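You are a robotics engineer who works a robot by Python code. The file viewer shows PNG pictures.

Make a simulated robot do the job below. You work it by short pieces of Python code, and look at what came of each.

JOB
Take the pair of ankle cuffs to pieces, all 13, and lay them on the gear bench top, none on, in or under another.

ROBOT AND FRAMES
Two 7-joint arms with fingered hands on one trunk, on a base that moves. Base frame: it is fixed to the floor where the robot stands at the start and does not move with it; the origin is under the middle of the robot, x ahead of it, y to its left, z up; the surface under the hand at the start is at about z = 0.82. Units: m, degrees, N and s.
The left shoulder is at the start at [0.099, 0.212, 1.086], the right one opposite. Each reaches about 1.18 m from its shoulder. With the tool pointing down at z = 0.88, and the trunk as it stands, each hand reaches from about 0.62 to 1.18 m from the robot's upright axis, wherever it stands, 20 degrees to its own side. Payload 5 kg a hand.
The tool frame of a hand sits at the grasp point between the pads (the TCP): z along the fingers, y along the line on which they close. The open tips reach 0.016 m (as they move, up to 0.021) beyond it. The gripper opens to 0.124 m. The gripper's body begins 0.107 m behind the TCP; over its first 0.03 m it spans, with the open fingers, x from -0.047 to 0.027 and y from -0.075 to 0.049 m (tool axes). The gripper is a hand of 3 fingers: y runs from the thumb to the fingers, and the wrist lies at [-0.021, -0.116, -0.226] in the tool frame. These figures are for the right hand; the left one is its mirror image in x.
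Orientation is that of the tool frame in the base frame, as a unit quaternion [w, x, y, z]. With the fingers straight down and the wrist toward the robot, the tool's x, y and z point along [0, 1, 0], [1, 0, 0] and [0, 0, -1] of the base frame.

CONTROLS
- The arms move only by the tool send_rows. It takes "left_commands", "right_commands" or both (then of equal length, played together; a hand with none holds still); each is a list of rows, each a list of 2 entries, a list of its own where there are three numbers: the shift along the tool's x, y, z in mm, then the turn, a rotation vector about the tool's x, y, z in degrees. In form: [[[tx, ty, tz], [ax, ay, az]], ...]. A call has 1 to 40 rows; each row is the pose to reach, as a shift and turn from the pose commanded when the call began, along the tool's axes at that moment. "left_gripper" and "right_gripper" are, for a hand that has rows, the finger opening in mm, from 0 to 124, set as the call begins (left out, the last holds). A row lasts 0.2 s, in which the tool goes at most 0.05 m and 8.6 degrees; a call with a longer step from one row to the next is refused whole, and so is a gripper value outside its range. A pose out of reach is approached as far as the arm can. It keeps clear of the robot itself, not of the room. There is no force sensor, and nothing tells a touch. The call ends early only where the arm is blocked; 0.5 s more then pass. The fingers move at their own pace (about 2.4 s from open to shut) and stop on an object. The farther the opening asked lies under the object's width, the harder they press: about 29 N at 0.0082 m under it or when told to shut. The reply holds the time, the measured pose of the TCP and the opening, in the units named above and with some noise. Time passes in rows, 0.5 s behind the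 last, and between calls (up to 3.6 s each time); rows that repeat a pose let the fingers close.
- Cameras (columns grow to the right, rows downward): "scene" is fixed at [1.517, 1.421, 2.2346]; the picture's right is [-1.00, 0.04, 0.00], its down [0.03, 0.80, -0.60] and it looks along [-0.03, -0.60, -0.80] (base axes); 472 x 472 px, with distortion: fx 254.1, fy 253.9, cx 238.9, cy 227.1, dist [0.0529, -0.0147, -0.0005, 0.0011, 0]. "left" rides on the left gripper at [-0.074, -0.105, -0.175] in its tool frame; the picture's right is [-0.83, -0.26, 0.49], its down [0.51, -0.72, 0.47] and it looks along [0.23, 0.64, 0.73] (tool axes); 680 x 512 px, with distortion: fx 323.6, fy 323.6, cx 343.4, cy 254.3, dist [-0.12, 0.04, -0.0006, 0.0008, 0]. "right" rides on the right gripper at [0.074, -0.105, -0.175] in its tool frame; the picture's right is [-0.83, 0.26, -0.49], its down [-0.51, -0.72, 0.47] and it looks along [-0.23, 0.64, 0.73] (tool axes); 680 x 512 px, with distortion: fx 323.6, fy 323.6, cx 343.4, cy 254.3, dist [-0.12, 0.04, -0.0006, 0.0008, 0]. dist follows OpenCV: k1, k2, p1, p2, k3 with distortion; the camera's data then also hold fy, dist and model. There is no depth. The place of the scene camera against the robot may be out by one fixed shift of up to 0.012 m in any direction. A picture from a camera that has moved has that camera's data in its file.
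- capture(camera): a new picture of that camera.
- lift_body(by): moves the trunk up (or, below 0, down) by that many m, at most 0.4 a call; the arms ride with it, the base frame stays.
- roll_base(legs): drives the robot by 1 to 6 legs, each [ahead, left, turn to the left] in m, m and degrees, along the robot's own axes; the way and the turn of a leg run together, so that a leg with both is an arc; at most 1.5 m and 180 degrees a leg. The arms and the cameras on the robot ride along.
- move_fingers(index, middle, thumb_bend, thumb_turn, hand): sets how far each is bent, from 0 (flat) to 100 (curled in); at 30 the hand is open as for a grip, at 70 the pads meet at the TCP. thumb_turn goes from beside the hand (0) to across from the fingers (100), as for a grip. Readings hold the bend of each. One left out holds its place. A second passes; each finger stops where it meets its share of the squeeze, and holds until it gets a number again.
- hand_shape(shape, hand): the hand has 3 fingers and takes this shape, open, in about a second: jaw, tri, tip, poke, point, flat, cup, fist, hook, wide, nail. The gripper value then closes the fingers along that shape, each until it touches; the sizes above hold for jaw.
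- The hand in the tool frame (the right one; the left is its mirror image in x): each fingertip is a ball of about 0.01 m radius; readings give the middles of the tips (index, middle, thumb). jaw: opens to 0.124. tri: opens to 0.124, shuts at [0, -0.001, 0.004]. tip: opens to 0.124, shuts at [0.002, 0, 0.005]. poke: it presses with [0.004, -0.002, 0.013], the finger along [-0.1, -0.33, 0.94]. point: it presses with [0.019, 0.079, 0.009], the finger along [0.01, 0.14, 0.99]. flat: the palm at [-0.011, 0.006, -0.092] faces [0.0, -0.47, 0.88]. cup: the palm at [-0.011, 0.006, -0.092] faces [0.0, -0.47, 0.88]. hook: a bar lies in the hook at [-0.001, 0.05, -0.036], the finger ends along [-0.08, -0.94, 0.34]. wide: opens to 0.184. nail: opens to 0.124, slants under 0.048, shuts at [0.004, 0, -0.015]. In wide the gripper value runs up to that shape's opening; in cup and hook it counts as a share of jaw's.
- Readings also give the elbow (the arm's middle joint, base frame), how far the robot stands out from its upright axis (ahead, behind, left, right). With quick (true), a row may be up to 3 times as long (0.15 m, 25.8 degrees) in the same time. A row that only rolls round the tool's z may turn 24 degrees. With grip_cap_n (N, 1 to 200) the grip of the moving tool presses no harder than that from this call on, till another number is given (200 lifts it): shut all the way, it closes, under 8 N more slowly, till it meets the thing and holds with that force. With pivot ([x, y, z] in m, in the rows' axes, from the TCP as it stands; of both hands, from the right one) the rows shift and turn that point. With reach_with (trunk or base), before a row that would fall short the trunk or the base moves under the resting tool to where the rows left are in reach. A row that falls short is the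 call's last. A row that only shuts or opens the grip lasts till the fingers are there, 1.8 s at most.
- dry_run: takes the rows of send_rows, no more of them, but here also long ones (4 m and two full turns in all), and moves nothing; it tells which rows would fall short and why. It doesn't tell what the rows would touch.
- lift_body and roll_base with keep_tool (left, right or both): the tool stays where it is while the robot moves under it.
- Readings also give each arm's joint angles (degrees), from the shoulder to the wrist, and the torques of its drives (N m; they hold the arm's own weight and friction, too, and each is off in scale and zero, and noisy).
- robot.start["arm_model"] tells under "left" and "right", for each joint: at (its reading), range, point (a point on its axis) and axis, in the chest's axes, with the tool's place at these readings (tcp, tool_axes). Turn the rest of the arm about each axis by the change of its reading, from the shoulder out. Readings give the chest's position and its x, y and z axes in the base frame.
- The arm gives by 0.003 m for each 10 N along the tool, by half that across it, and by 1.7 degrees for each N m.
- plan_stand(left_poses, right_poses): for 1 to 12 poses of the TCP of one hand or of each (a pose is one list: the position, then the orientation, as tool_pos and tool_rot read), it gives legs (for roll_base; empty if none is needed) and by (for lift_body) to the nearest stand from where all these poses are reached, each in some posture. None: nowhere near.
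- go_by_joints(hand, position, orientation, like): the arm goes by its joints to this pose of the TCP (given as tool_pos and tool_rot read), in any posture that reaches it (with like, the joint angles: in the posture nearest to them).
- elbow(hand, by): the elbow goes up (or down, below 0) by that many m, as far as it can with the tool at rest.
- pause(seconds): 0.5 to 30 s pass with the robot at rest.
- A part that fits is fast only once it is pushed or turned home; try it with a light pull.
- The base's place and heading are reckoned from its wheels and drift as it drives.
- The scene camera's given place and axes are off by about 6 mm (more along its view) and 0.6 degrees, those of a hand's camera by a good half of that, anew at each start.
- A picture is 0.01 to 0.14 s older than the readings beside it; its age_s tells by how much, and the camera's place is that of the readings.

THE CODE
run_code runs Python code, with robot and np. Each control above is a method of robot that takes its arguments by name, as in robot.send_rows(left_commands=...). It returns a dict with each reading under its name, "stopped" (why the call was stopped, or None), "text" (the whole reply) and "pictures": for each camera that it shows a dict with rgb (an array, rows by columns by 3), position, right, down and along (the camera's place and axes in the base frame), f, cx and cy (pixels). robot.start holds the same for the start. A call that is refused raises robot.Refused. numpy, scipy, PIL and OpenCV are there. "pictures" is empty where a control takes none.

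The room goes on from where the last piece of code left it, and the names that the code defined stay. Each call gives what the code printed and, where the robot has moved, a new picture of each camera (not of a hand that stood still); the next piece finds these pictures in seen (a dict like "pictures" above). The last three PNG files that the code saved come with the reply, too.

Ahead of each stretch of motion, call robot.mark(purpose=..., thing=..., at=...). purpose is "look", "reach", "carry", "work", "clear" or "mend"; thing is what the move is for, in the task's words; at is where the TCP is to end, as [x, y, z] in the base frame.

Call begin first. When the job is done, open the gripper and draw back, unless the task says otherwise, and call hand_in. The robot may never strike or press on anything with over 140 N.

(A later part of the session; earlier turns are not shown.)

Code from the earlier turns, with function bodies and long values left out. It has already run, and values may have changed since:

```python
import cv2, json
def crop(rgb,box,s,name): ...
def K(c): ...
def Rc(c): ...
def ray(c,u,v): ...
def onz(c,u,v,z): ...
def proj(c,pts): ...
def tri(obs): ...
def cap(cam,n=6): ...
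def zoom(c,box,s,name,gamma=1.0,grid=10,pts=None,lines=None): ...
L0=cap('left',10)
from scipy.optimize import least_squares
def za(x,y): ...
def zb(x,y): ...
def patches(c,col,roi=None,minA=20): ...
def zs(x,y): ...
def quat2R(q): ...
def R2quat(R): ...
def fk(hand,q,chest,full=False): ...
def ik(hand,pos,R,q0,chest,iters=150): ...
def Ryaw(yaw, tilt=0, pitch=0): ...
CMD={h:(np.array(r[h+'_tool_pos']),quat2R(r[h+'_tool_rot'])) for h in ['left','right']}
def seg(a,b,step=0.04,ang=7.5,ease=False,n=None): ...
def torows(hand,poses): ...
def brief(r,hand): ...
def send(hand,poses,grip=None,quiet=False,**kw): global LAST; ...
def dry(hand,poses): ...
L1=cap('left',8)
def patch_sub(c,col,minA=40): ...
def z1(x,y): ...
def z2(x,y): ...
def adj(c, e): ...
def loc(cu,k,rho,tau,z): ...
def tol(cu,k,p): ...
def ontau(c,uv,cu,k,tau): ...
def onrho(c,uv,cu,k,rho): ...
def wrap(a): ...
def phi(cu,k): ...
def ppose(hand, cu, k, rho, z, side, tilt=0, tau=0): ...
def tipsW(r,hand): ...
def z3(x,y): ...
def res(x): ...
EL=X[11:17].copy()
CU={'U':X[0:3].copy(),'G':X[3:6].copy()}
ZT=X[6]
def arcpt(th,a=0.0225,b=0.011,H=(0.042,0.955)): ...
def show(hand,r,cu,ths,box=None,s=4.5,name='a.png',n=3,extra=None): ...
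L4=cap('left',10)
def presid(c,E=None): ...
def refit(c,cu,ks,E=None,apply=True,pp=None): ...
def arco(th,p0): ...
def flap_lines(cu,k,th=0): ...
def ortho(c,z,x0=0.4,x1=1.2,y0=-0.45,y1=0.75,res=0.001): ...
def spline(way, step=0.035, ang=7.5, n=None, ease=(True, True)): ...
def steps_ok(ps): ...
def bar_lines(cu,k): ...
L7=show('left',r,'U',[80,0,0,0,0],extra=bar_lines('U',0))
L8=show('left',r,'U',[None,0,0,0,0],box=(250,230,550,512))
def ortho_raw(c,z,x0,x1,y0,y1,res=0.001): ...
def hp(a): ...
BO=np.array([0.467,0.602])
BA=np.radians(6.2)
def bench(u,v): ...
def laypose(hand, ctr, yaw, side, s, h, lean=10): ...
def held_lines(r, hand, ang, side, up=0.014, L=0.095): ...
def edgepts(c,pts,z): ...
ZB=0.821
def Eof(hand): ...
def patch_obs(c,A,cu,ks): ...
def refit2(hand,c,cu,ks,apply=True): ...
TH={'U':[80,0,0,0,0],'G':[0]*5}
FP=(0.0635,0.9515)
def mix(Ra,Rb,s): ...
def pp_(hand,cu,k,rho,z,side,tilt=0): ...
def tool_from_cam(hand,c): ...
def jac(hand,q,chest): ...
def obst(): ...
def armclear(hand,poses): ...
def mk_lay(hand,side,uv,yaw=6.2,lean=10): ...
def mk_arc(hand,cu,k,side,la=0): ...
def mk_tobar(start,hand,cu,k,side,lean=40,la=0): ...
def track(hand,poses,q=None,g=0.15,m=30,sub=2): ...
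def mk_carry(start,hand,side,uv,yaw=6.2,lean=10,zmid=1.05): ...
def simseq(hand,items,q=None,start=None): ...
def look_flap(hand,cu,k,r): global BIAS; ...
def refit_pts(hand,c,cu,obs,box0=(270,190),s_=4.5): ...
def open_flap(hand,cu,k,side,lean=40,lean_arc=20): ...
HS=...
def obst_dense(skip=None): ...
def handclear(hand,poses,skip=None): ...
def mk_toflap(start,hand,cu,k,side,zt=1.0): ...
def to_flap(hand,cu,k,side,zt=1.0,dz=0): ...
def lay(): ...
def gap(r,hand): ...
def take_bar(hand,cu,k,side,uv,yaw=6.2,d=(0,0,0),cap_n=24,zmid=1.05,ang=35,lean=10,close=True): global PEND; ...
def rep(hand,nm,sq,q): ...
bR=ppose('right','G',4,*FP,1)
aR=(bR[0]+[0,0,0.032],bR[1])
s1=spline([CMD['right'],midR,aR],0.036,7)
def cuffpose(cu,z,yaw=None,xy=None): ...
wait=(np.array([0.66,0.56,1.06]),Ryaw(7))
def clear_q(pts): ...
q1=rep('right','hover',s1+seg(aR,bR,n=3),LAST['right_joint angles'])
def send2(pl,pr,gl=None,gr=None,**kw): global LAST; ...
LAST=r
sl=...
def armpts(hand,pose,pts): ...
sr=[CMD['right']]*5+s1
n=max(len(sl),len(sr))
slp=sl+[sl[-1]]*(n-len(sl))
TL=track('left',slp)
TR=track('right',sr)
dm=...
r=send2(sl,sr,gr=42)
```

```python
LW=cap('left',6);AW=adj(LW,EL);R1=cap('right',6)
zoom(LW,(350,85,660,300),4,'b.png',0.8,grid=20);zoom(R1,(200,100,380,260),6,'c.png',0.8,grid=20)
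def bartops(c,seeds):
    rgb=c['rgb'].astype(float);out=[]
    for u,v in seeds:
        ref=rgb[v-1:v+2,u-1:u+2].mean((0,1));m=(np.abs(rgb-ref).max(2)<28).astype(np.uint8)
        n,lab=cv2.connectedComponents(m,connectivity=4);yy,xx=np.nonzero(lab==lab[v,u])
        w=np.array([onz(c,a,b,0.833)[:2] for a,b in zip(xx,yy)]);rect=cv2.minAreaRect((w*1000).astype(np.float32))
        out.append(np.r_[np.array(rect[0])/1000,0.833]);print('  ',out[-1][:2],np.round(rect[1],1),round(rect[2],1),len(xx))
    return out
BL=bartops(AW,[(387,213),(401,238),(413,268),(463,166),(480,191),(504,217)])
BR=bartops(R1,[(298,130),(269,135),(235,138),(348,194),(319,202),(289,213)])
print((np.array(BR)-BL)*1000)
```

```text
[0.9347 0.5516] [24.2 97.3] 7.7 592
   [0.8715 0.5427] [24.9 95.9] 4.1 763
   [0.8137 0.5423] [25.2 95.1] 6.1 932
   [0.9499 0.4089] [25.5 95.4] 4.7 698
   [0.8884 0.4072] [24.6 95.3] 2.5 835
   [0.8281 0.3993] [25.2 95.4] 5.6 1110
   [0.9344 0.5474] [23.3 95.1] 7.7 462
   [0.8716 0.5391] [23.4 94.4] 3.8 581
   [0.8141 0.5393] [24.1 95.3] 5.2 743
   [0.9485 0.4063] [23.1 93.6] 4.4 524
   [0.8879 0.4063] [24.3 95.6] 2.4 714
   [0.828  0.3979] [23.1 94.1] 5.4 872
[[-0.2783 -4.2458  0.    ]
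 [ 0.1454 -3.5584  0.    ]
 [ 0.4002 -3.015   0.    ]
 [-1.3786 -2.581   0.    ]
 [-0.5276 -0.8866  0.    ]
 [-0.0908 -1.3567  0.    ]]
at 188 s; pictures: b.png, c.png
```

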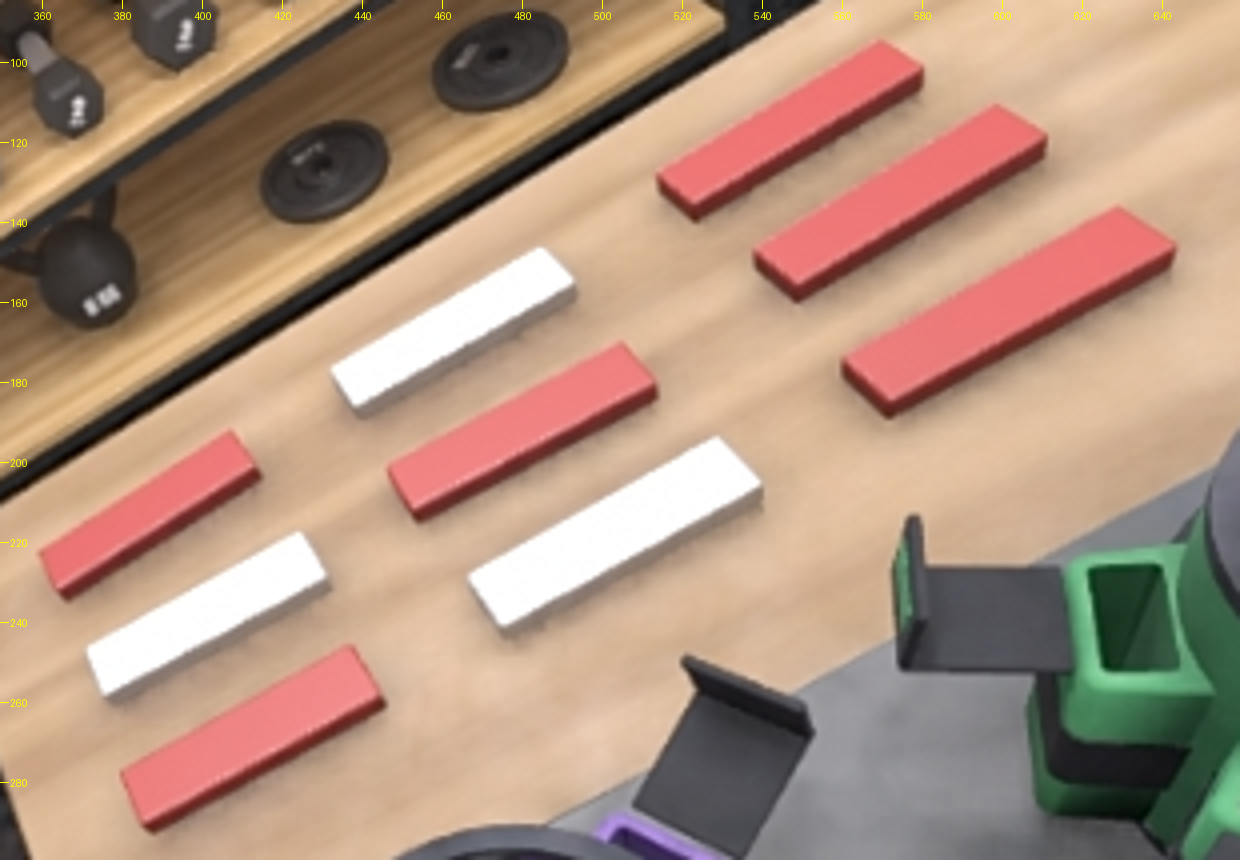

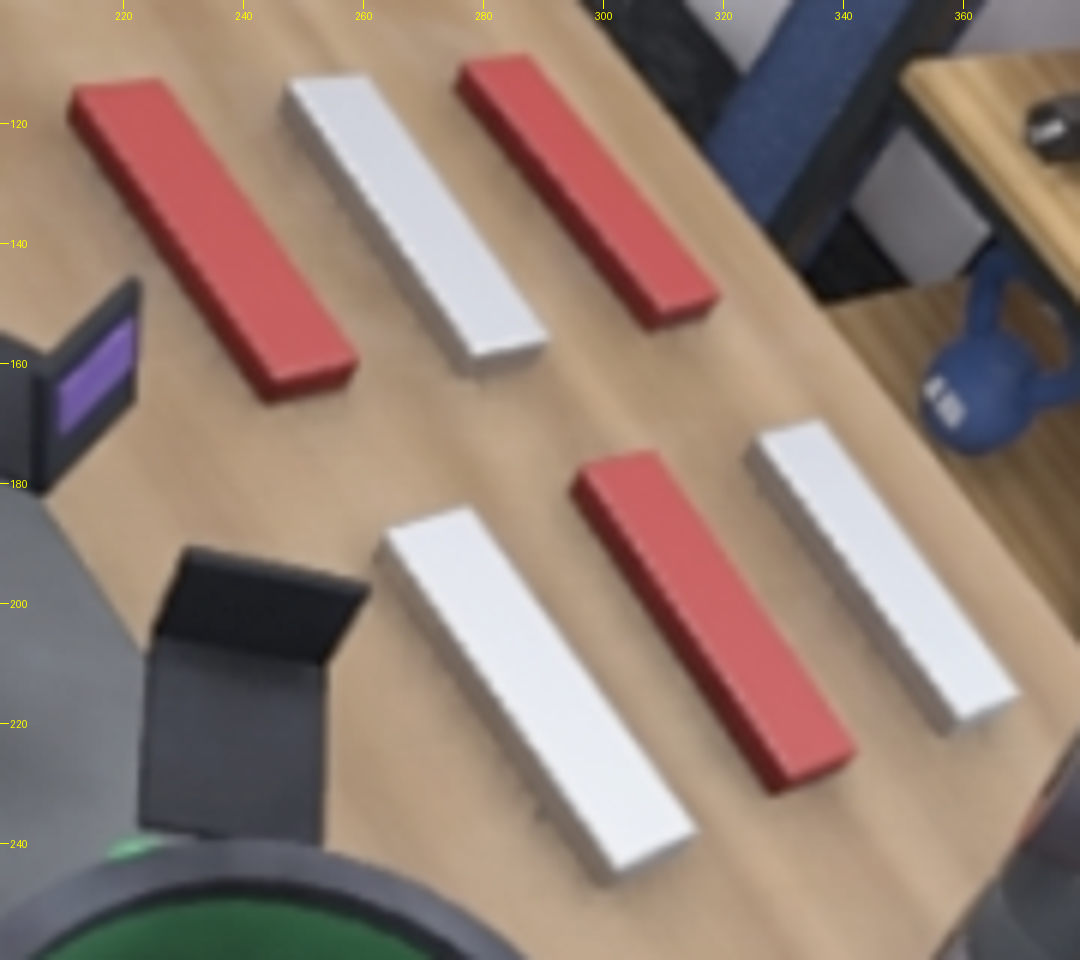

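```python
zr=lambda x,y:np.array([100+x/4.5-.5,190+y/4.5-.5])
uvB=proj(R1,BR);pt_,Rt_=tool_from_cam('right',R1);tipR=pt_+Rt_@np.array([0.0008,0.0305,0.005])
obsG=[(4,(0.0415,0.0135,ZT),(935,540)),(4,(0.0656,0.0135,ZT),(1047,607)),(4,(0.0415,-0.0135,ZT),(866,680)),(4,(0.0507,0,ZT),(948,632))]
hin=[(0,1,(555,217)),(0,-1,(692,232)),(1,-1,(338,286)),(1,1,(236,402)),(2,-1,(203,654)),(2,1,(291,815)),(3,-1,(541,951)),(3,1,(716,931))]
def f(x):
    A=adj(R1,x[3:9]);o=[]
    for k,p,q in obsG: o+=list((proj(A,loc(x[:3],k,*p))[0]-zr(*q))/0.6)
    for k,sg,q in hin: o+=list((proj(A,loc(x[:3],k,x[9],sg*0.0135,x[10]))[0]-zr(*q))/1.0)
    o+=list(((proj(A,BL)-uvB)/1.5).ravel());o+=list((proj(A,tipR)[0]-zr(1147,438))/1.0)
    return np.r_[o,x[3:6]/0.003,x[6:9]/np.radians(0.35),(x[9]-0.066)/0.002,(x[10]-0.9215)/0.002]
s=least_squares(f,np.r_[CU['G'],np.zeros(6),0.066,0.9215],x_scale=[.001,.001,1]+[.001]*8);print(s.x,s.fun.round(1))
ER=s.x[3:9].copy();CU['G']=s.x[:3].copy()
b=ppose('right','G',4,*FP,1);print(b[0]-CMD['right'][0])
assert np.linalg.norm((b[0]-CMD['right'][0])[:2])<0.008
r=send('right',[(b[0]+[0,0,dz],b[1]) for dz in [0.024,0.012,0.003,0]])
c=show('right',r,'G',TH['G'],box=(230,220,410,400),s=6)
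refit2('right',c,'G',[4],apply=False)
p,R=tool_from_cam('right',c);BIAS=-0.6*(p-CMD['right'][0])
print('tips',[tol(CU['G'],4,x) for x in (p+np.array(r['right_fingertips'])@R.T)[[0,2]]],'bias',BIAS)
```

```text
[ 0.6663  0.2826  3.4046  0.0003  0.001  -0.004   0.0029 -0.0013  0.0004
  0.0653  0.9225] [-1.4 -0.7  1.4  1.1  0.4 -1.1  0.1  0.6 -0.6 -0.7 -0.2  0.3 -0.1  0.1
  0.1 -0.   0.5  0.4 -0.2 -0.2  0.  -0.7 -0.3  0.9 -0.3 -0.3 -0.2 -0.2
  0.1 -0.1 -0.  -0.4  0.3  0.1  0.2 -0.2 -0.1  0.5  0.1  0.3 -1.3  0.5
 -0.2  0.1 -0.4  0.5]
[-0.0029 -0.004  -0.032 ]
right t 189.2 stopped None pos [0.7014 0.2299 0.9556] err mm [-0.4  1.1 -0.4] rot err [-0.1 -0.2 -0.1] open 0.039
   tips [[0.0005, 0.0296, 0.005], [-0.0125, -0.0039, -0.0564], [-0.0005, -0.0316, 0.0039]] q [110.2, 8.7, -64.5, 101.5, 49.9, -90.9, 46.6] tau [48.35, -7.12, 13.79, 4.83, -1.03, 1.19, 0.54]
refit G [4] [0.6646 0.2841 3.4046] delta [-0.0017  0.0014  0.    ] rms 0.0
tips [array([0.0638, 0.0302, 0.9493]), array([ 0.0649, -0.031 ,  0.9503])] bias [-0.0003 -0.0003  0.0011]
at 189 s; pictures: scene, right, a.png
```

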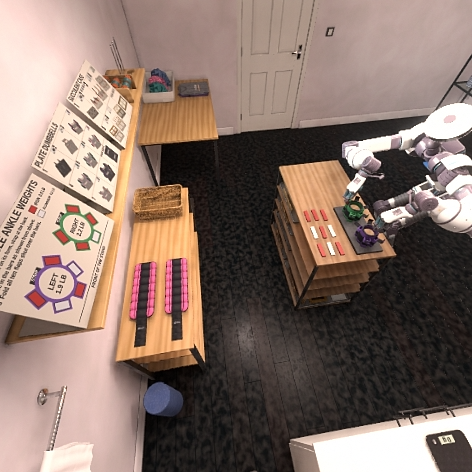

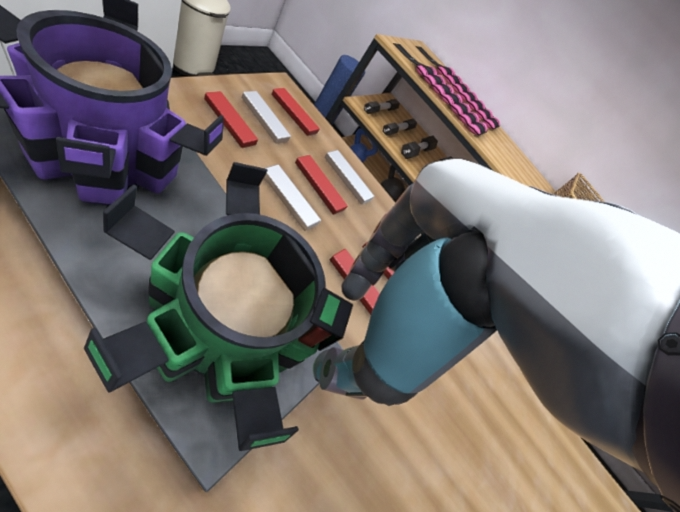

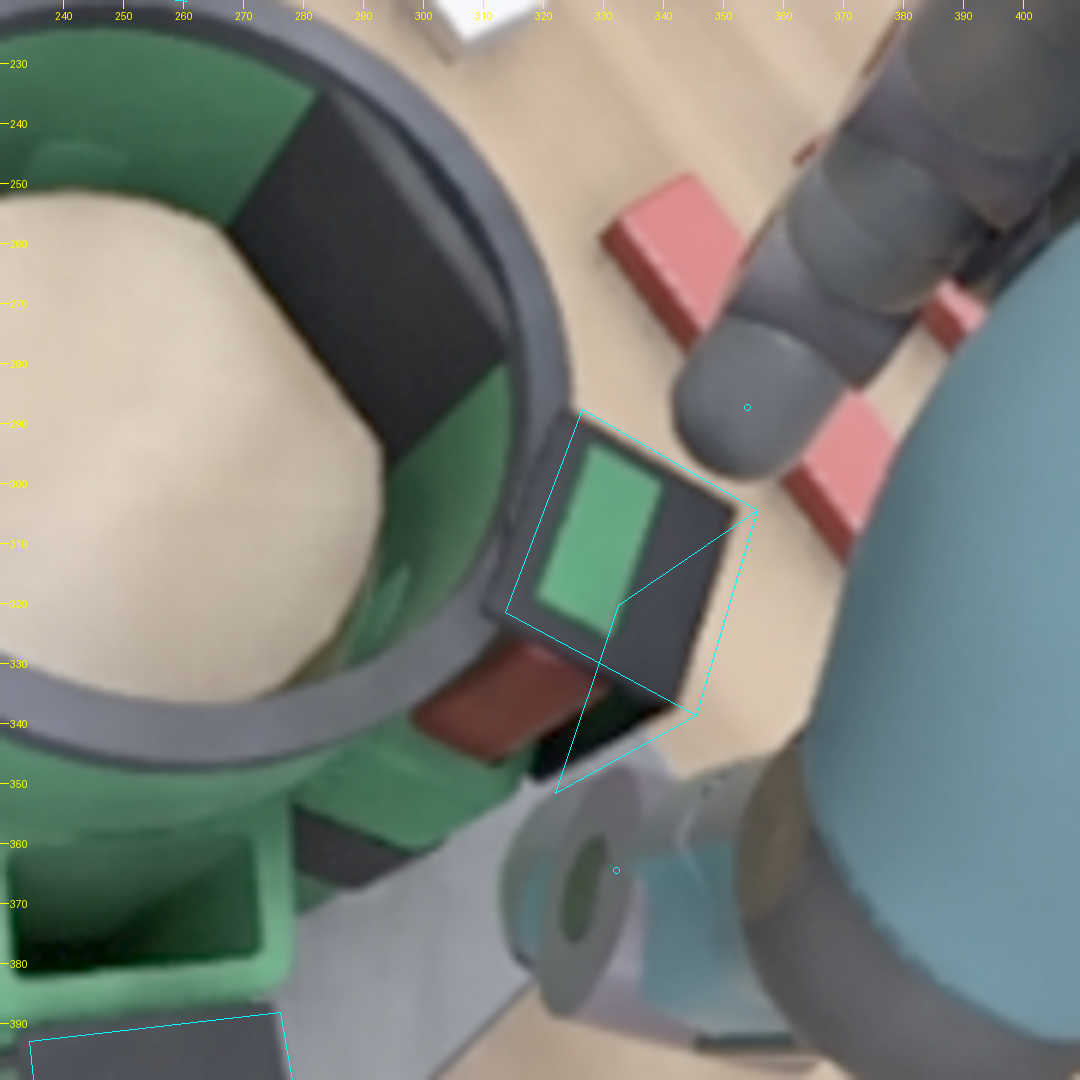

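```python
CU['G'][:2]=[0.6648,0.2839];RB=0.0562
r,c=open_flap('right','G',4,1,lean=30,lean_arc=0)
```

```text
arm clearance 0.040 at row 12/13 link 18; last elbow [ 0.52 -0.3   0.91] last q [ 98.  14. -55. 101.  62. -74.  49.]
right t 190.2 stopped None pos [0.6998 0.231  0.9581] err mm [-0.2  1.2  1. ] rot err [-0.1 -0.2 -0.1] open 0.0228
   tips [[0.0019, 0.0253, 0.0046], [-0.0125, -0.0039, -0.0564], [-0.0003, -0.0208, 0.0044]] q [110.3, 8.5, -64.4, 101.6, 50.0, -91.2, 46.8] tau [47.78, -3.15, 14.52, 3.0, -0.8, 1.41, 0.47]
right t 192.1 stopped None pos [0.7181 0.2041 0.9347] err mm [0.9 0.3 2.9] rot err [-0.2 -0.  -0.1] open 0.0233
   tips [[0.0023, 0.0218, 0.0049], [-0.0128, -0.0039, -0.0708], [-0.0005, -0.0205, 0.0024]] q [108.3, 11.9, -64.8, 102.1, 49.6, -88.4, 44.7] tau [47.07, -4.82, 13.3, 5.06, -0.27, 1.65, 0.51]
right t 194.8 stopped None pos [0.698  0.235  0.9378] err mm [ 0.8  0.9 -0.1] rot err [-0.4 -0.1  0.2] open 0.0438
   tips [[0.0009, 0.0314, 0.0051], [-0.0134, -0.0035, -0.0574], [0.0002, -0.0315, 0.0034]] q [96.9, 13.2, -53.3, 101.4, 60.9, -75.3, 48.3] tau [47.23, -4.59, 11.36, 6.2, 0.0, 2.03, 0.34]
elbow [0.523, -0.2946, 0.9045]
tips [array([0.0557, 0.0314, 0.9347]), array([ 0.0568, -0.0315,  0.9357])] sway [-0.7876 -0.2368  0.7698]
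at 195 s; pictures: scene, right, b.png, a.png
```

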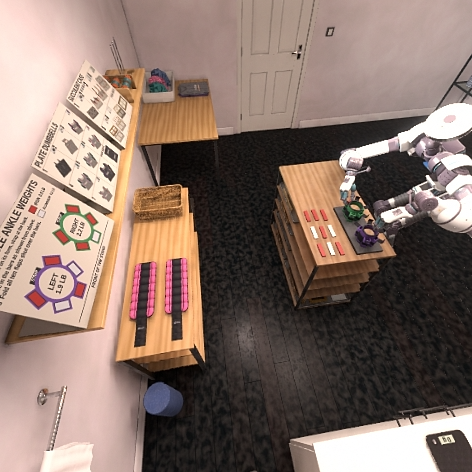

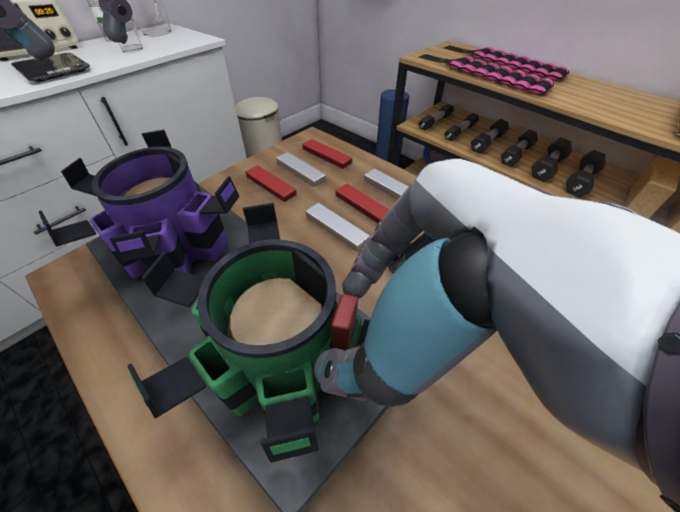

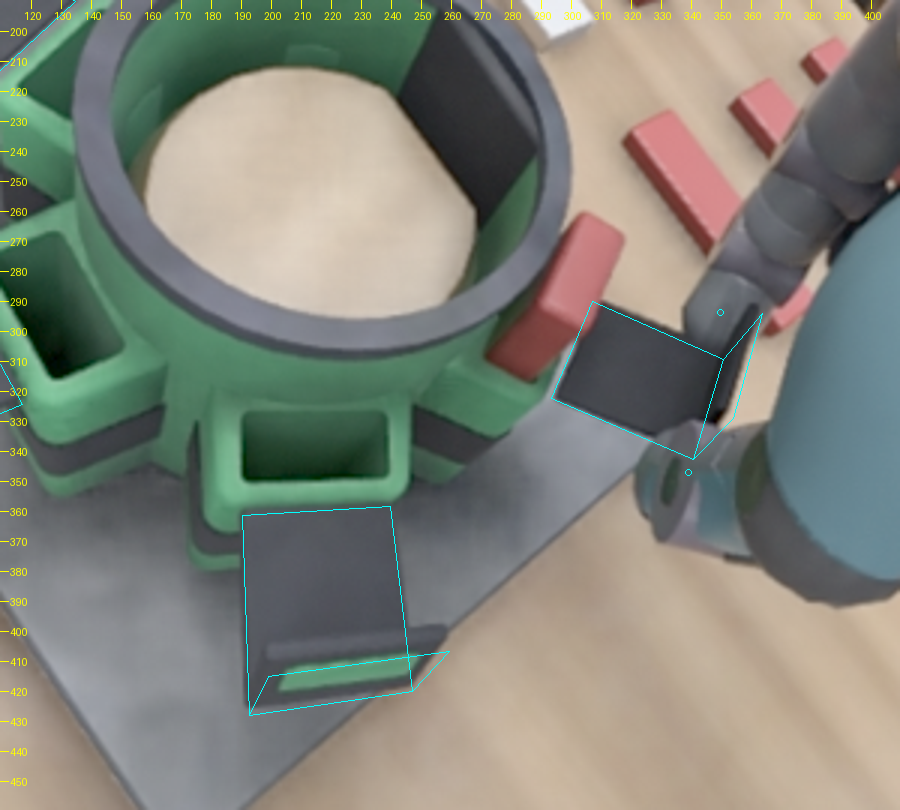

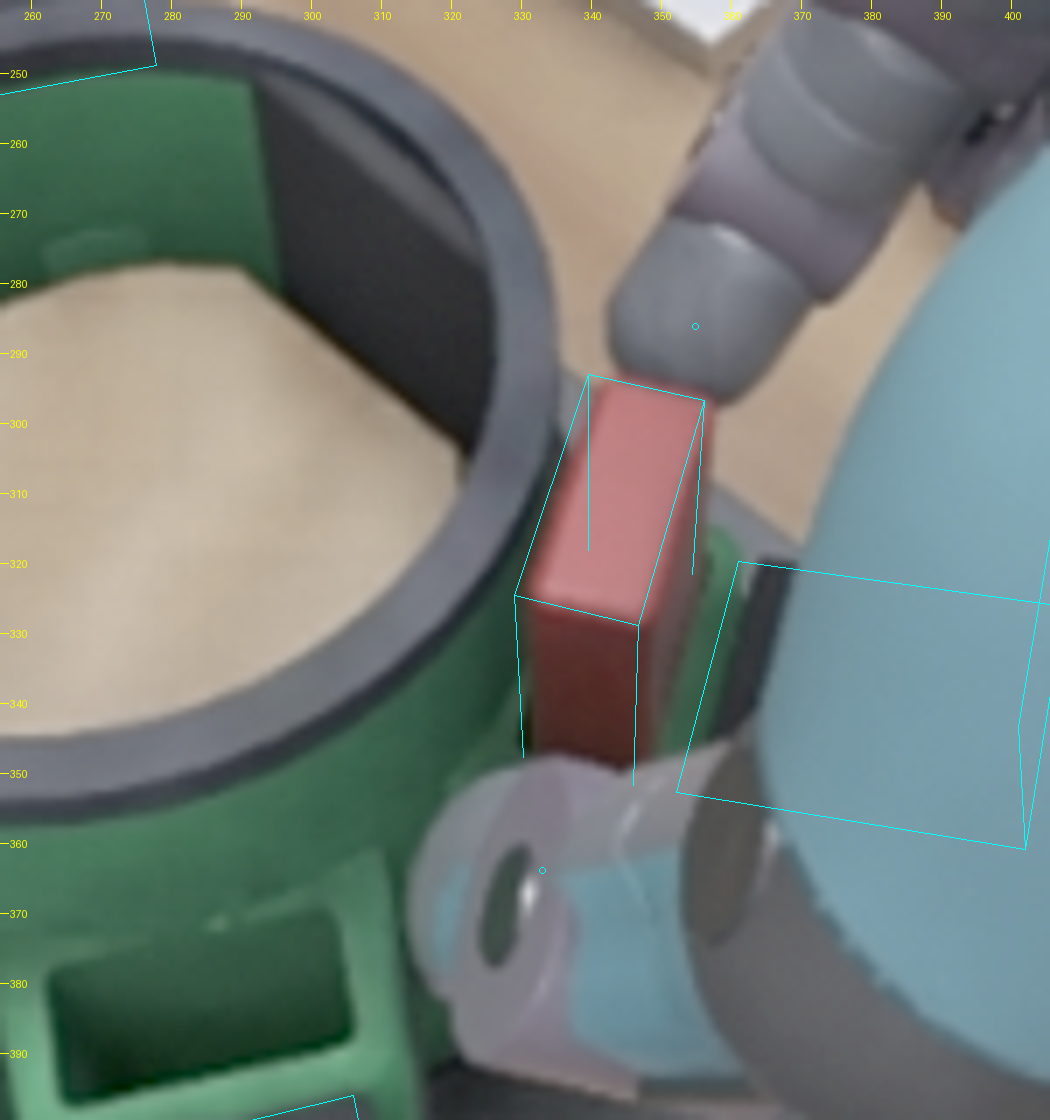

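```python
r,c=take_bar('right','G',4,1,(0.46,-0.535),d=(0.0008,0,-0.001),ang=22,lean=20)
```

```text
arm clearance 0.036 at row 0/17 link 18; last elbow [ 0.57 -0.17  1.11] last q [124.  -1. -78.  53.  43. -85.  39.]
right t 195.8 stopped None pos [0.6981 0.2331 0.9391] err mm [ 0.5 -0.3  2.2] rot err [-0.4 -0.1  0.2] open 0.0255
   tips [[0.0015, 0.0233, 0.0049], [-0.0134, -0.0035, -0.0574], [0.0003, -0.022, 0.0042]] q [96.8, 13.4, -53.3, 101.5, 60.9, -75.3, 48.3] tau [49.7, -4.71, 10.41, 3.76, 0.24, 1.63, 0.23]
right t 199.8 stopped None pos [0.982  0.1191 0.9557] err mm [-0.3  1.7  0.1] rot err [ 0.2  0.1 -0.1] open 0.024
   tips [[0.0021, 0.0212, 0.0042], [-0.0124, -0.0039, -0.0716], [0.0024, -0.0192, 0.0031]] q [123.3, -1.6, -76.0, 52.4, 41.5, -85.5, 38.0] tau [62.75, -0.65, 11.65, 3.03, -1.43, 1.11, 0.52]
elbow [0.5725, -0.1636, 1.1077]
arm clearance 0.079 at row 8/9 link 13; last elbow [ 0.56 -0.13  1.05] last q [117.  -6. -81.  48.  38. -79.  43.]
at 200 s; pictures: scene, right, b.png
```

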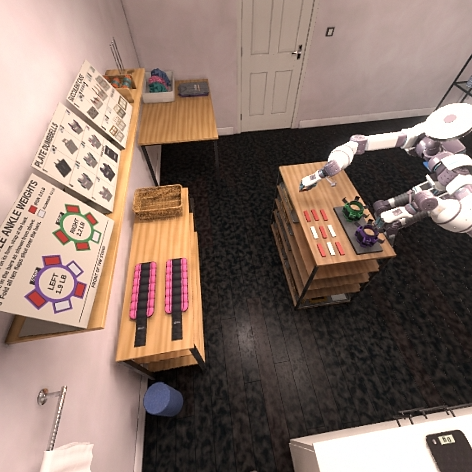

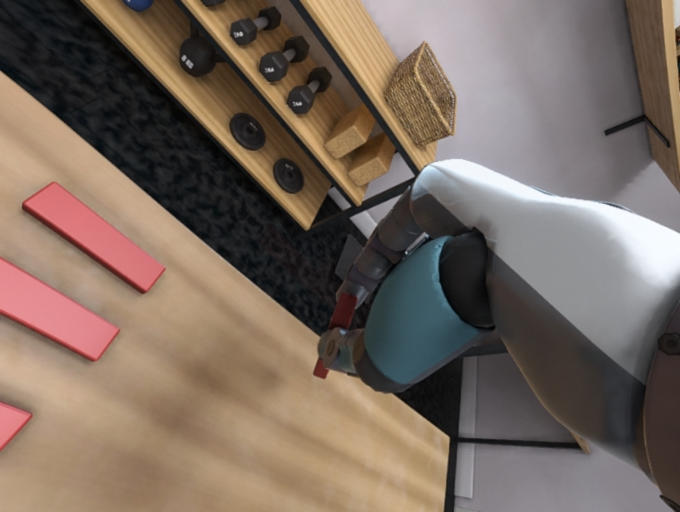

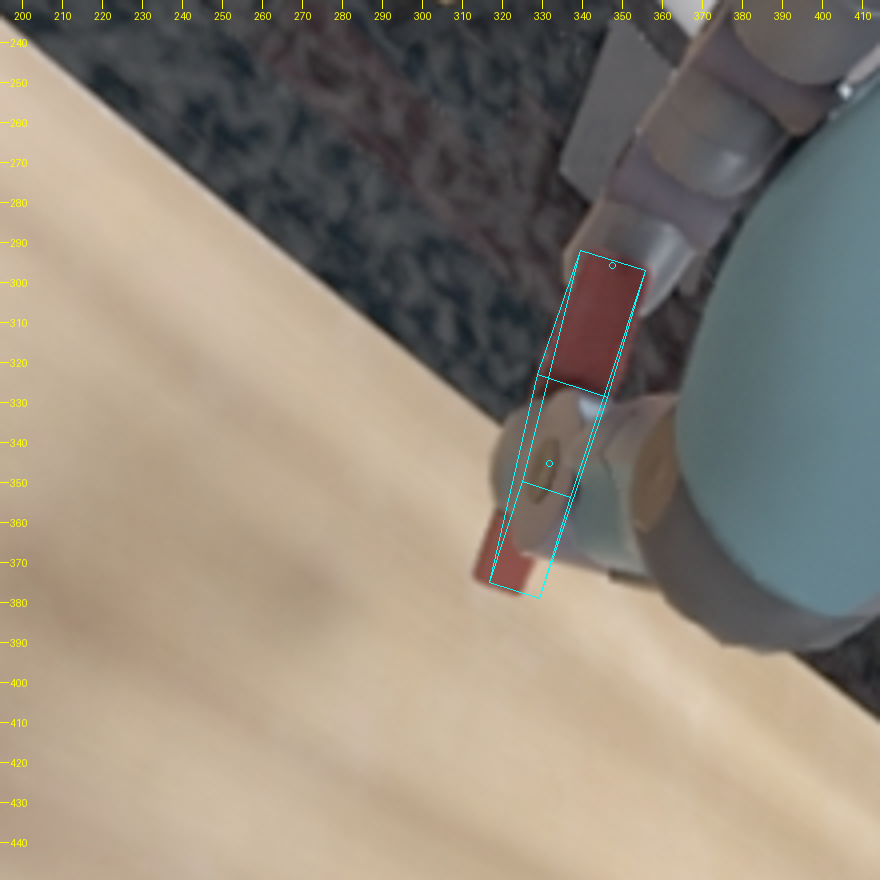

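```python
r,c=lay()
```

```text
arm clearance 0.079 at row 8/9 link 13; last elbow [ 0.56 -0.13  1.05] last q [117.  -6. -81.  48.  38. -79.  43.]
right t 202.0 stopped None pos [0.9781 0.1609 0.838 ] err mm [0.3 1.7 2.9] rot err [ 0.1 -0.2  0. ] open 0.024
   tips [[0.0025, 0.0204, 0.0044], [-0.0124, -0.0039, -0.0716], [0.0018, -0.0183, 0.003]] q [119.8, -5.7, -87.0, 47.7, 43.6, -77.3, 45.3] tau [55.33, -1.01, 9.0, 3.22, -0.97, 0.93, 0.51]
elbow [0.5672, -0.128, 1.0689]
at 202 s; pictures: scene, right, c.png
```

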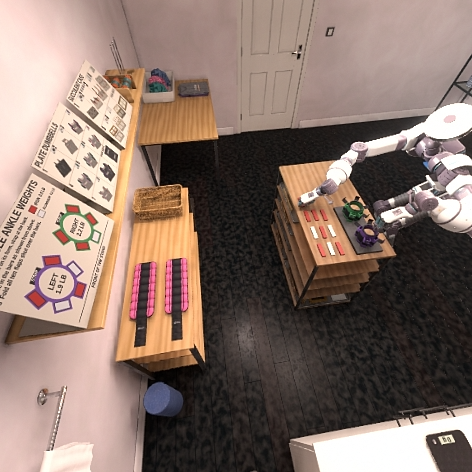

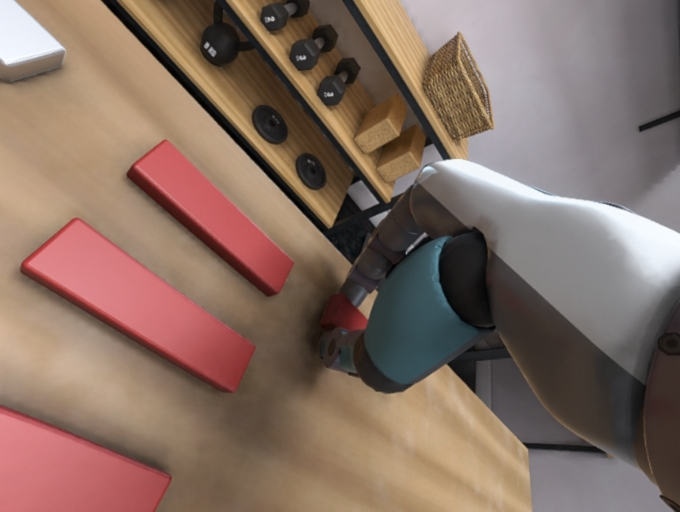

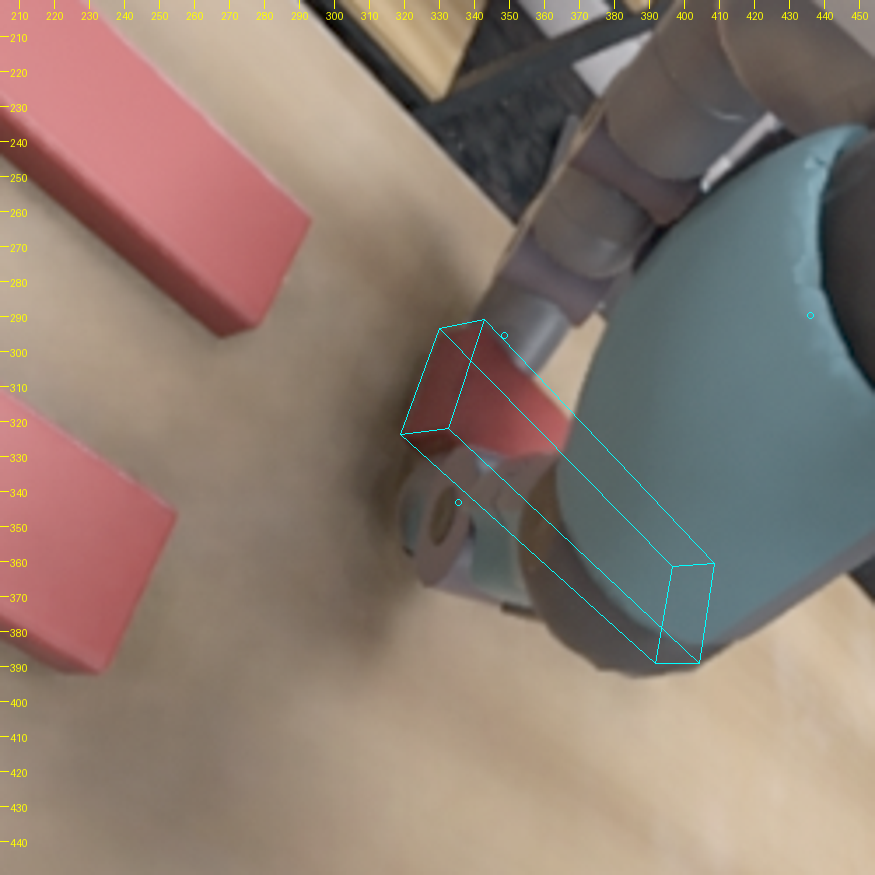

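```python
def cuffpose(hand,cu,z,dyaw,xy=None,yaw=None):
    R=Ryaw(CU[cu][2]+dyaw if yaw is None else yaw);off=np.array([-0.002 if hand=='right' else 0.002,0,0.004])
    return (np.r_[CU[cu][:2] if xy is None else xy,z]-R@off,R)
CU['G'][:2]=[0.6658,0.2830]
hovG=cuffpose('right','G',0.995,60)
rel=(CMD['right'][0]+[0,0,-0.001],CMD['right'][1])
ps=spline([rel,(rel[0]+[0,0,0.045],rel[1]),(rel[0]*0.55+hovG[0]*0.45+[0,0,0.07],mix(rel[1],hovG[1],0.5)),hovG],0.038,7.5)
print(handclear('right',ps));assert armclear('right',ps)>0.04
dry('right',ps)
robot.mark(purpose='clear',thing='bar laid on the bench',at=(rel[0]+[0,0,0.045]).tolist())
send('right',[rel]*3,grip=42,quiet=True)
robot.mark(purpose='reach',thing='green ankle cuff',at=cuffpose('right','G',0.938,60)[0].tolist())
r=send('right',ps)
r=robot.hand_shape(shape='jaw',hand='right');LAST=r;brief(r,'right')
def ring(cu,z=0.952,rr=0.047): return [loc(CU[cu],k,rr,0,z) for k in np.linspace(0,6,49)]
RG=show('right',r,'G',TH['G'],box=(150,190,480,500),s=3.8,extra=[ring('G')])
```

```text
[(122, 13), (131, 13), (130, 13), (133, 6), (106, 6), (81, 5), (59, 5), (40, 4), (33, 4), (34, 4), (34, 0), (36, 0)]
arm clearance 0.094 at row 0/12 link 13; last elbow [ 0.57 -0.24  1.08] last q [120.   8. -70.  96.  72. -76.  23.]
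every row is in reach
right fingertips at the last pose, as now bent (base frame): [[0.671, 0.303, 0.995], [0.675, 0.276, 1.07], [0.654, 0.269, 0.996]]
right t 207.0 stopped None pos [0.6642 0.2841 1.0003] err mm [0.2 0.2 1.3] rot err [-0.2 -0.7  0. ] open 0.0422
   tips [[0.0006, 0.0317, 0.0049], [-0.0113, -0.0038, -0.0574], [-0.0005, -0.0314, 0.0039]] q [119.6, 7.5, -69.5, 96.1, 71.6, -76.2, 22.6] tau [48.48, -1.05, 15.52, 1.81, -0.37, 1.57, 0.47]
right t 207.9 stopped None pos [0.6641 0.2842 1.0002] err mm [0.1 0.3 1.2] rot err [ 0.  -0.4  0. ] open 0.1171
   tips [[0.0078, 0.0671, 0.0044], [-0.0161, 0.0685, 0.0048], [0.001, -0.0701, 0.0032]] q [119.5, 7.4, -69.4, 96.0, 71.8, -76.3, 22.6] tau [49.12, -2.11, 14.72, 2.17, -0.49, 1.74, 0.22]
at 208 s; pictures: scene, right, a.png
```

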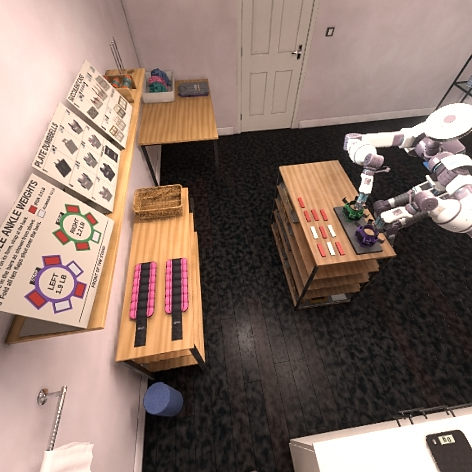

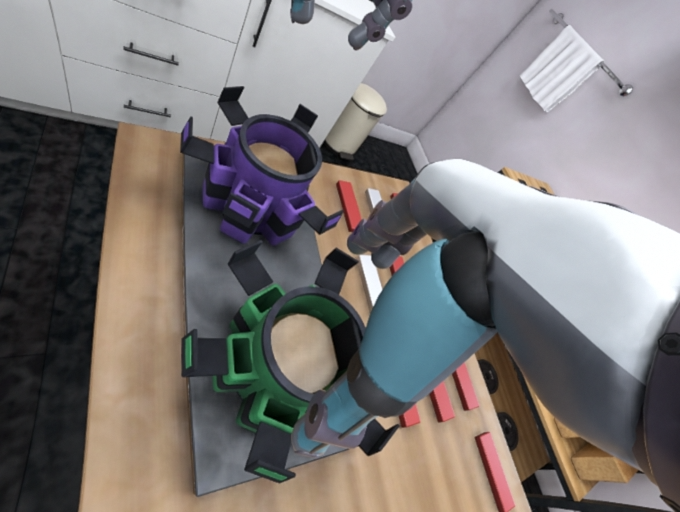

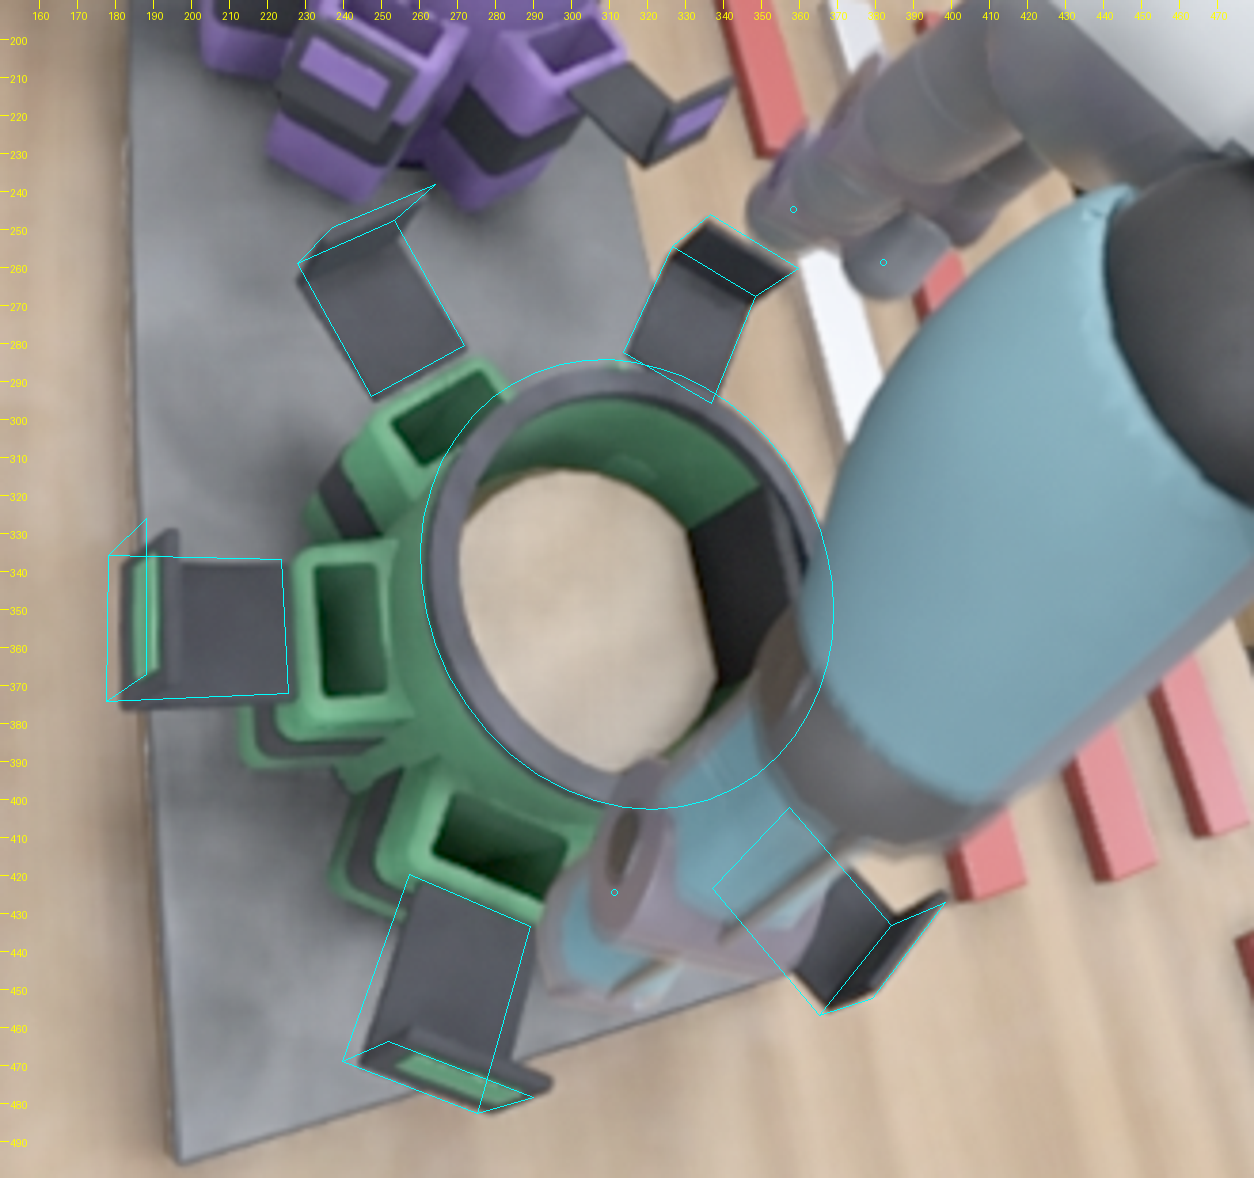

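```python
CU['G'][:2]+=[0.0008,-0.0005]
gG=cuffpose('right','G',0.9385,60)
ps=[(gG[0]+[0,0,dz],gG[1]) for dz in [0.052,0.042,0.029,0.016,0.005,0]]
r=send('right',ps,grip=108)
print([tol(CU['G'],0,p) for p in tipsW(r,'right')])
r=send('right',[gG]*3,grip=0,grip_cap_n=15)
print([tol(CU['G'],0,p) for p in tipsW(r,'right')])
assert 0.083<r['right_opening']<0.10
RG1=show('right',r,'G',TH['G'],box=(150,150,480,480),s=3,extra=[ring('G')],name='b.png')
tau0=np.array(r['right_joint torques'])
robot.mark(purpose='carry',thing='green ankle cuff',at=cuffpose('right','G',0.924,60,bench(0.26,-0.82))[0].tolist())
r=send('right',[(gG[0]+[0,0,dz],gG[1]) for dz in [0.004,0.011,0.02,0.03]])
RG2=show('right',r,'G',[None]*5,box=(150,150,480,512),s=3,extra=[ring('G',0.982)])
```

```text
right t 211.8 stopped None pos [0.6653 0.2838 0.9422] err mm [ 0.5  0.4 -0.3] rot err [ 0.  -0.4  0. ] open 0.1049
   tips [[0.009, 0.0626, 0.0054], [-0.0148, 0.0643, 0.0057], [0.001, -0.0648, 0.0028]] q [115.7, 8.4, -72.2, 97.2, 68.2, -73.2, 22.7] tau [48.43, -2.06, 15.1, 1.92, -0.08, 1.64, 0.39]
[array([0.0632, 0.0107, 0.9367]), array([ 0.0649, -0.0131,  0.9366]), array([-0.0642,  0.0027,  0.9394])]
right t 213.3 stopped None pos [0.6652 0.2839 0.9426] err mm [0.4 0.5 0.1] rot err [ 0.  -0.4  0. ] open 0.0855
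   tips [[0.0094, 0.0524, 0.0047], [-0.015, 0.0532, 0.0049], [-0.0004, -0.052, 0.0046]] q [115.7, 8.4, -72.2, 97.2, 68.2, -73.2, 22.7] tau [48.16, -2.0, 14.81, 2.06, 0.02, 1.54, 0.16]
[array([0.053 , 0.0112, 0.9378]), array([ 0.0538, -0.0132,  0.9378]), array([-0.0514,  0.0015,  0.938 ])]
right t 214.5 stopped None pos [0.6647 0.2837 0.9733] err mm [-0.1  0.3  0.8] rot err [ 0.2 -0.3  0.1] open 0.0855
   tips [[0.0094, 0.0524, 0.0047], [-0.015, 0.0532, 0.0049], [-0.0004, -0.052, 0.0046]] q [117.5, 7.9, -70.4, 96.6, 69.9, -75.0, 22.5] tau [49.75, -1.99, 15.11, 1.26, -0.34, 1.79, 0.35]
at 215 s; pictures: scene, right, b.png, a.png
```

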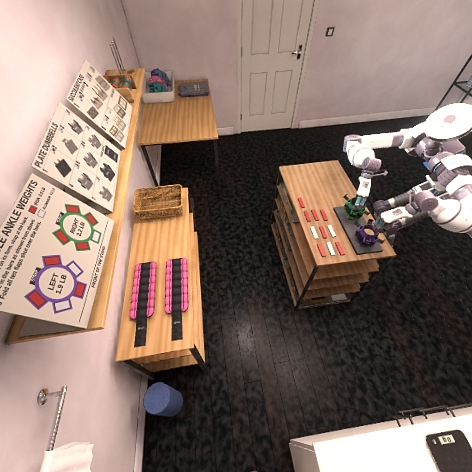

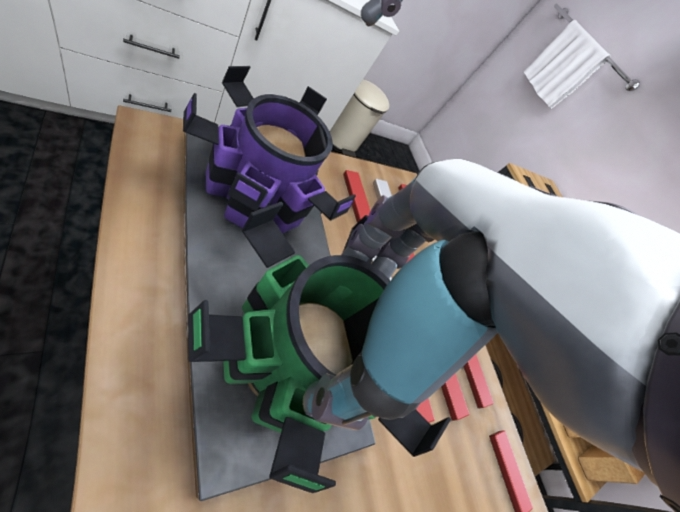

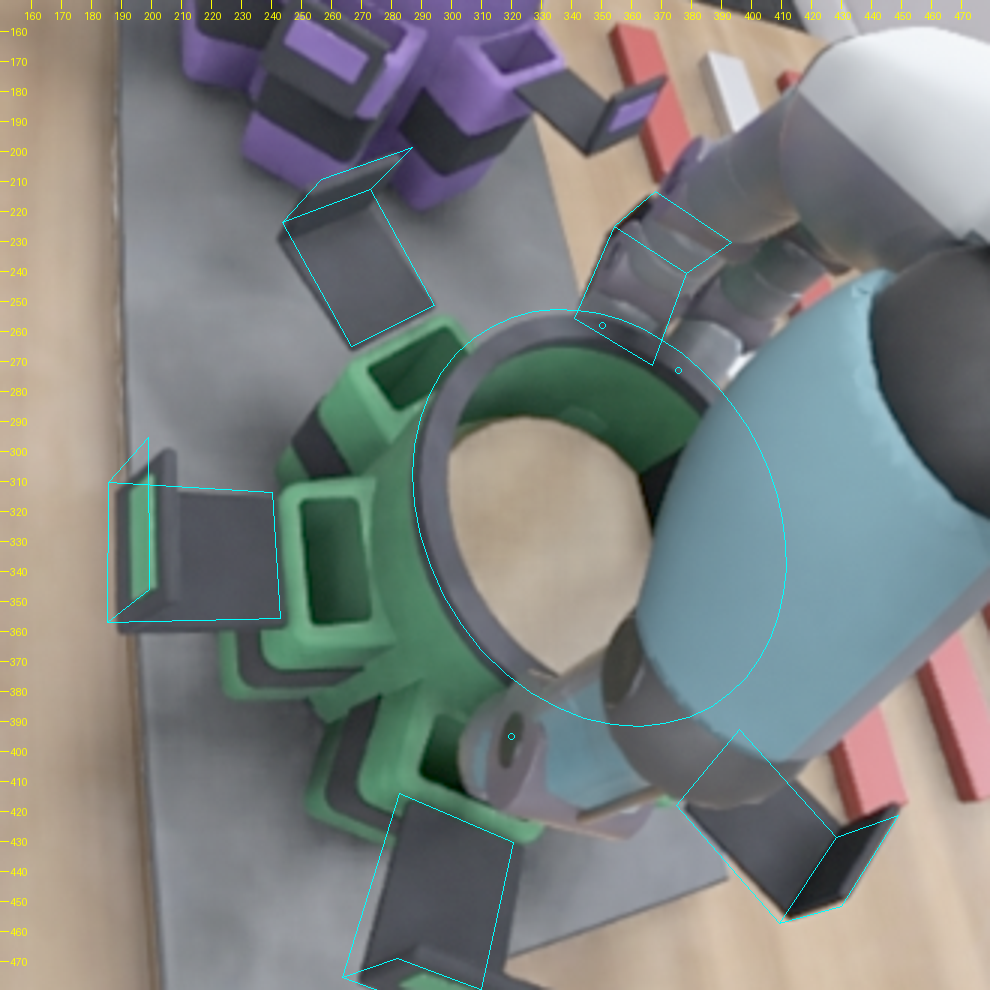

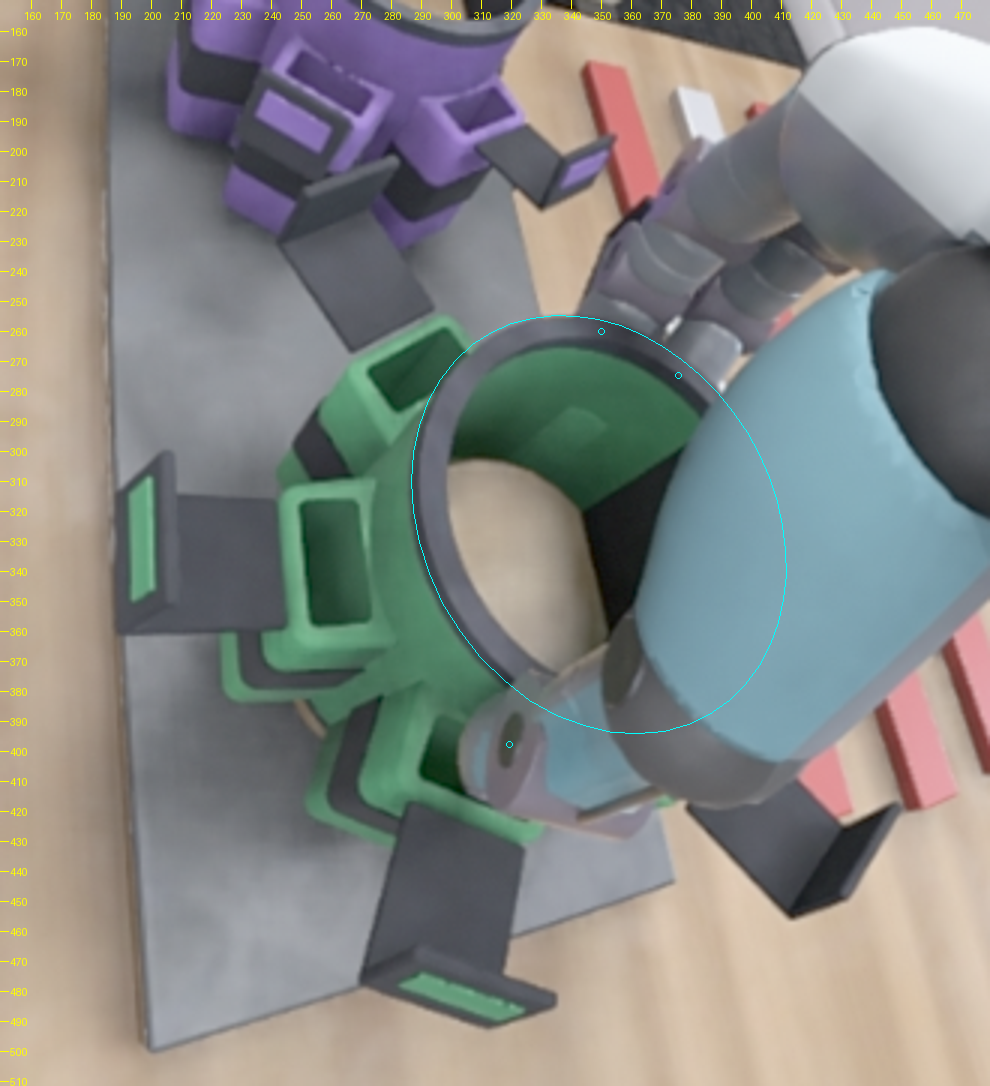

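```python
def oncyl(c,uv,ctr,rad):
    d=ray(c,*uv);o=c['position'];a=d[:2]@d[:2];b=2*(o[:2]-ctr)@d[:2];cc=(o[:2]-ctr)@(o[:2]-ctr)-rad**2
    t=(-b-np.sqrt(b*b-4*a*cc))/(2*a);return o+t*d
G0=np.array([0.6686,0.2819])
print(oncyl(adj(L1,EL),z2(360,1066),G0,0.047),oncyl(adj(L0,EL),za(560,970),G0,0.047),oncyl(adj(L4,EL),(485+575/9-.5,85+1008/9-.5),G0,0.047))
def ringc(ctr,z,rr): return [[ctr[0]+rr*np.cos(a),ctr[1]+rr*np.sin(a),z] for a in np.linspace(0,2*np.pi,60)]
A=adj(L7,EL)
zoom(L7,(430,190,560,310),9,'b.png',0.5,lines=[proj(A,ringc(G0,z,0.047)) for z in (0.83,0.84)])
A=adj(L4,EL)
zoom(L4,(490,140,620,225),9,'c.png',0.5,lines=[proj(A,ringc(G0+[0.0005,0],z,0.047)) for z in (0.83,0.84)])
A=adj(RG,ER);pc=onz(A,150+181/3.8-.5,190+1163/3.8-.5,0.835);print(pc)
print(tri([(adj(RG,ER),150+181/3.8-.5,190+1163/3.8-.5),(adj(R1,ER),195.5,488),(adj(L8,EL),250+1209/4.5-.5,230+381/4.5-.5)]))
```

```text
[0.6648 0.3287 0.845 ] [0.6251 0.2996 0.847 ] [0.665  0.3288 0.8446]
[0.595  0.1778 0.835 ]
(array([0.5945, 0.1795, 0.8437]), [array([ 0.9, -1. ]), array([0.1, 1.1]), array([0.1, 0.2])])
at 215 s; pictures: b.png, c.png
```

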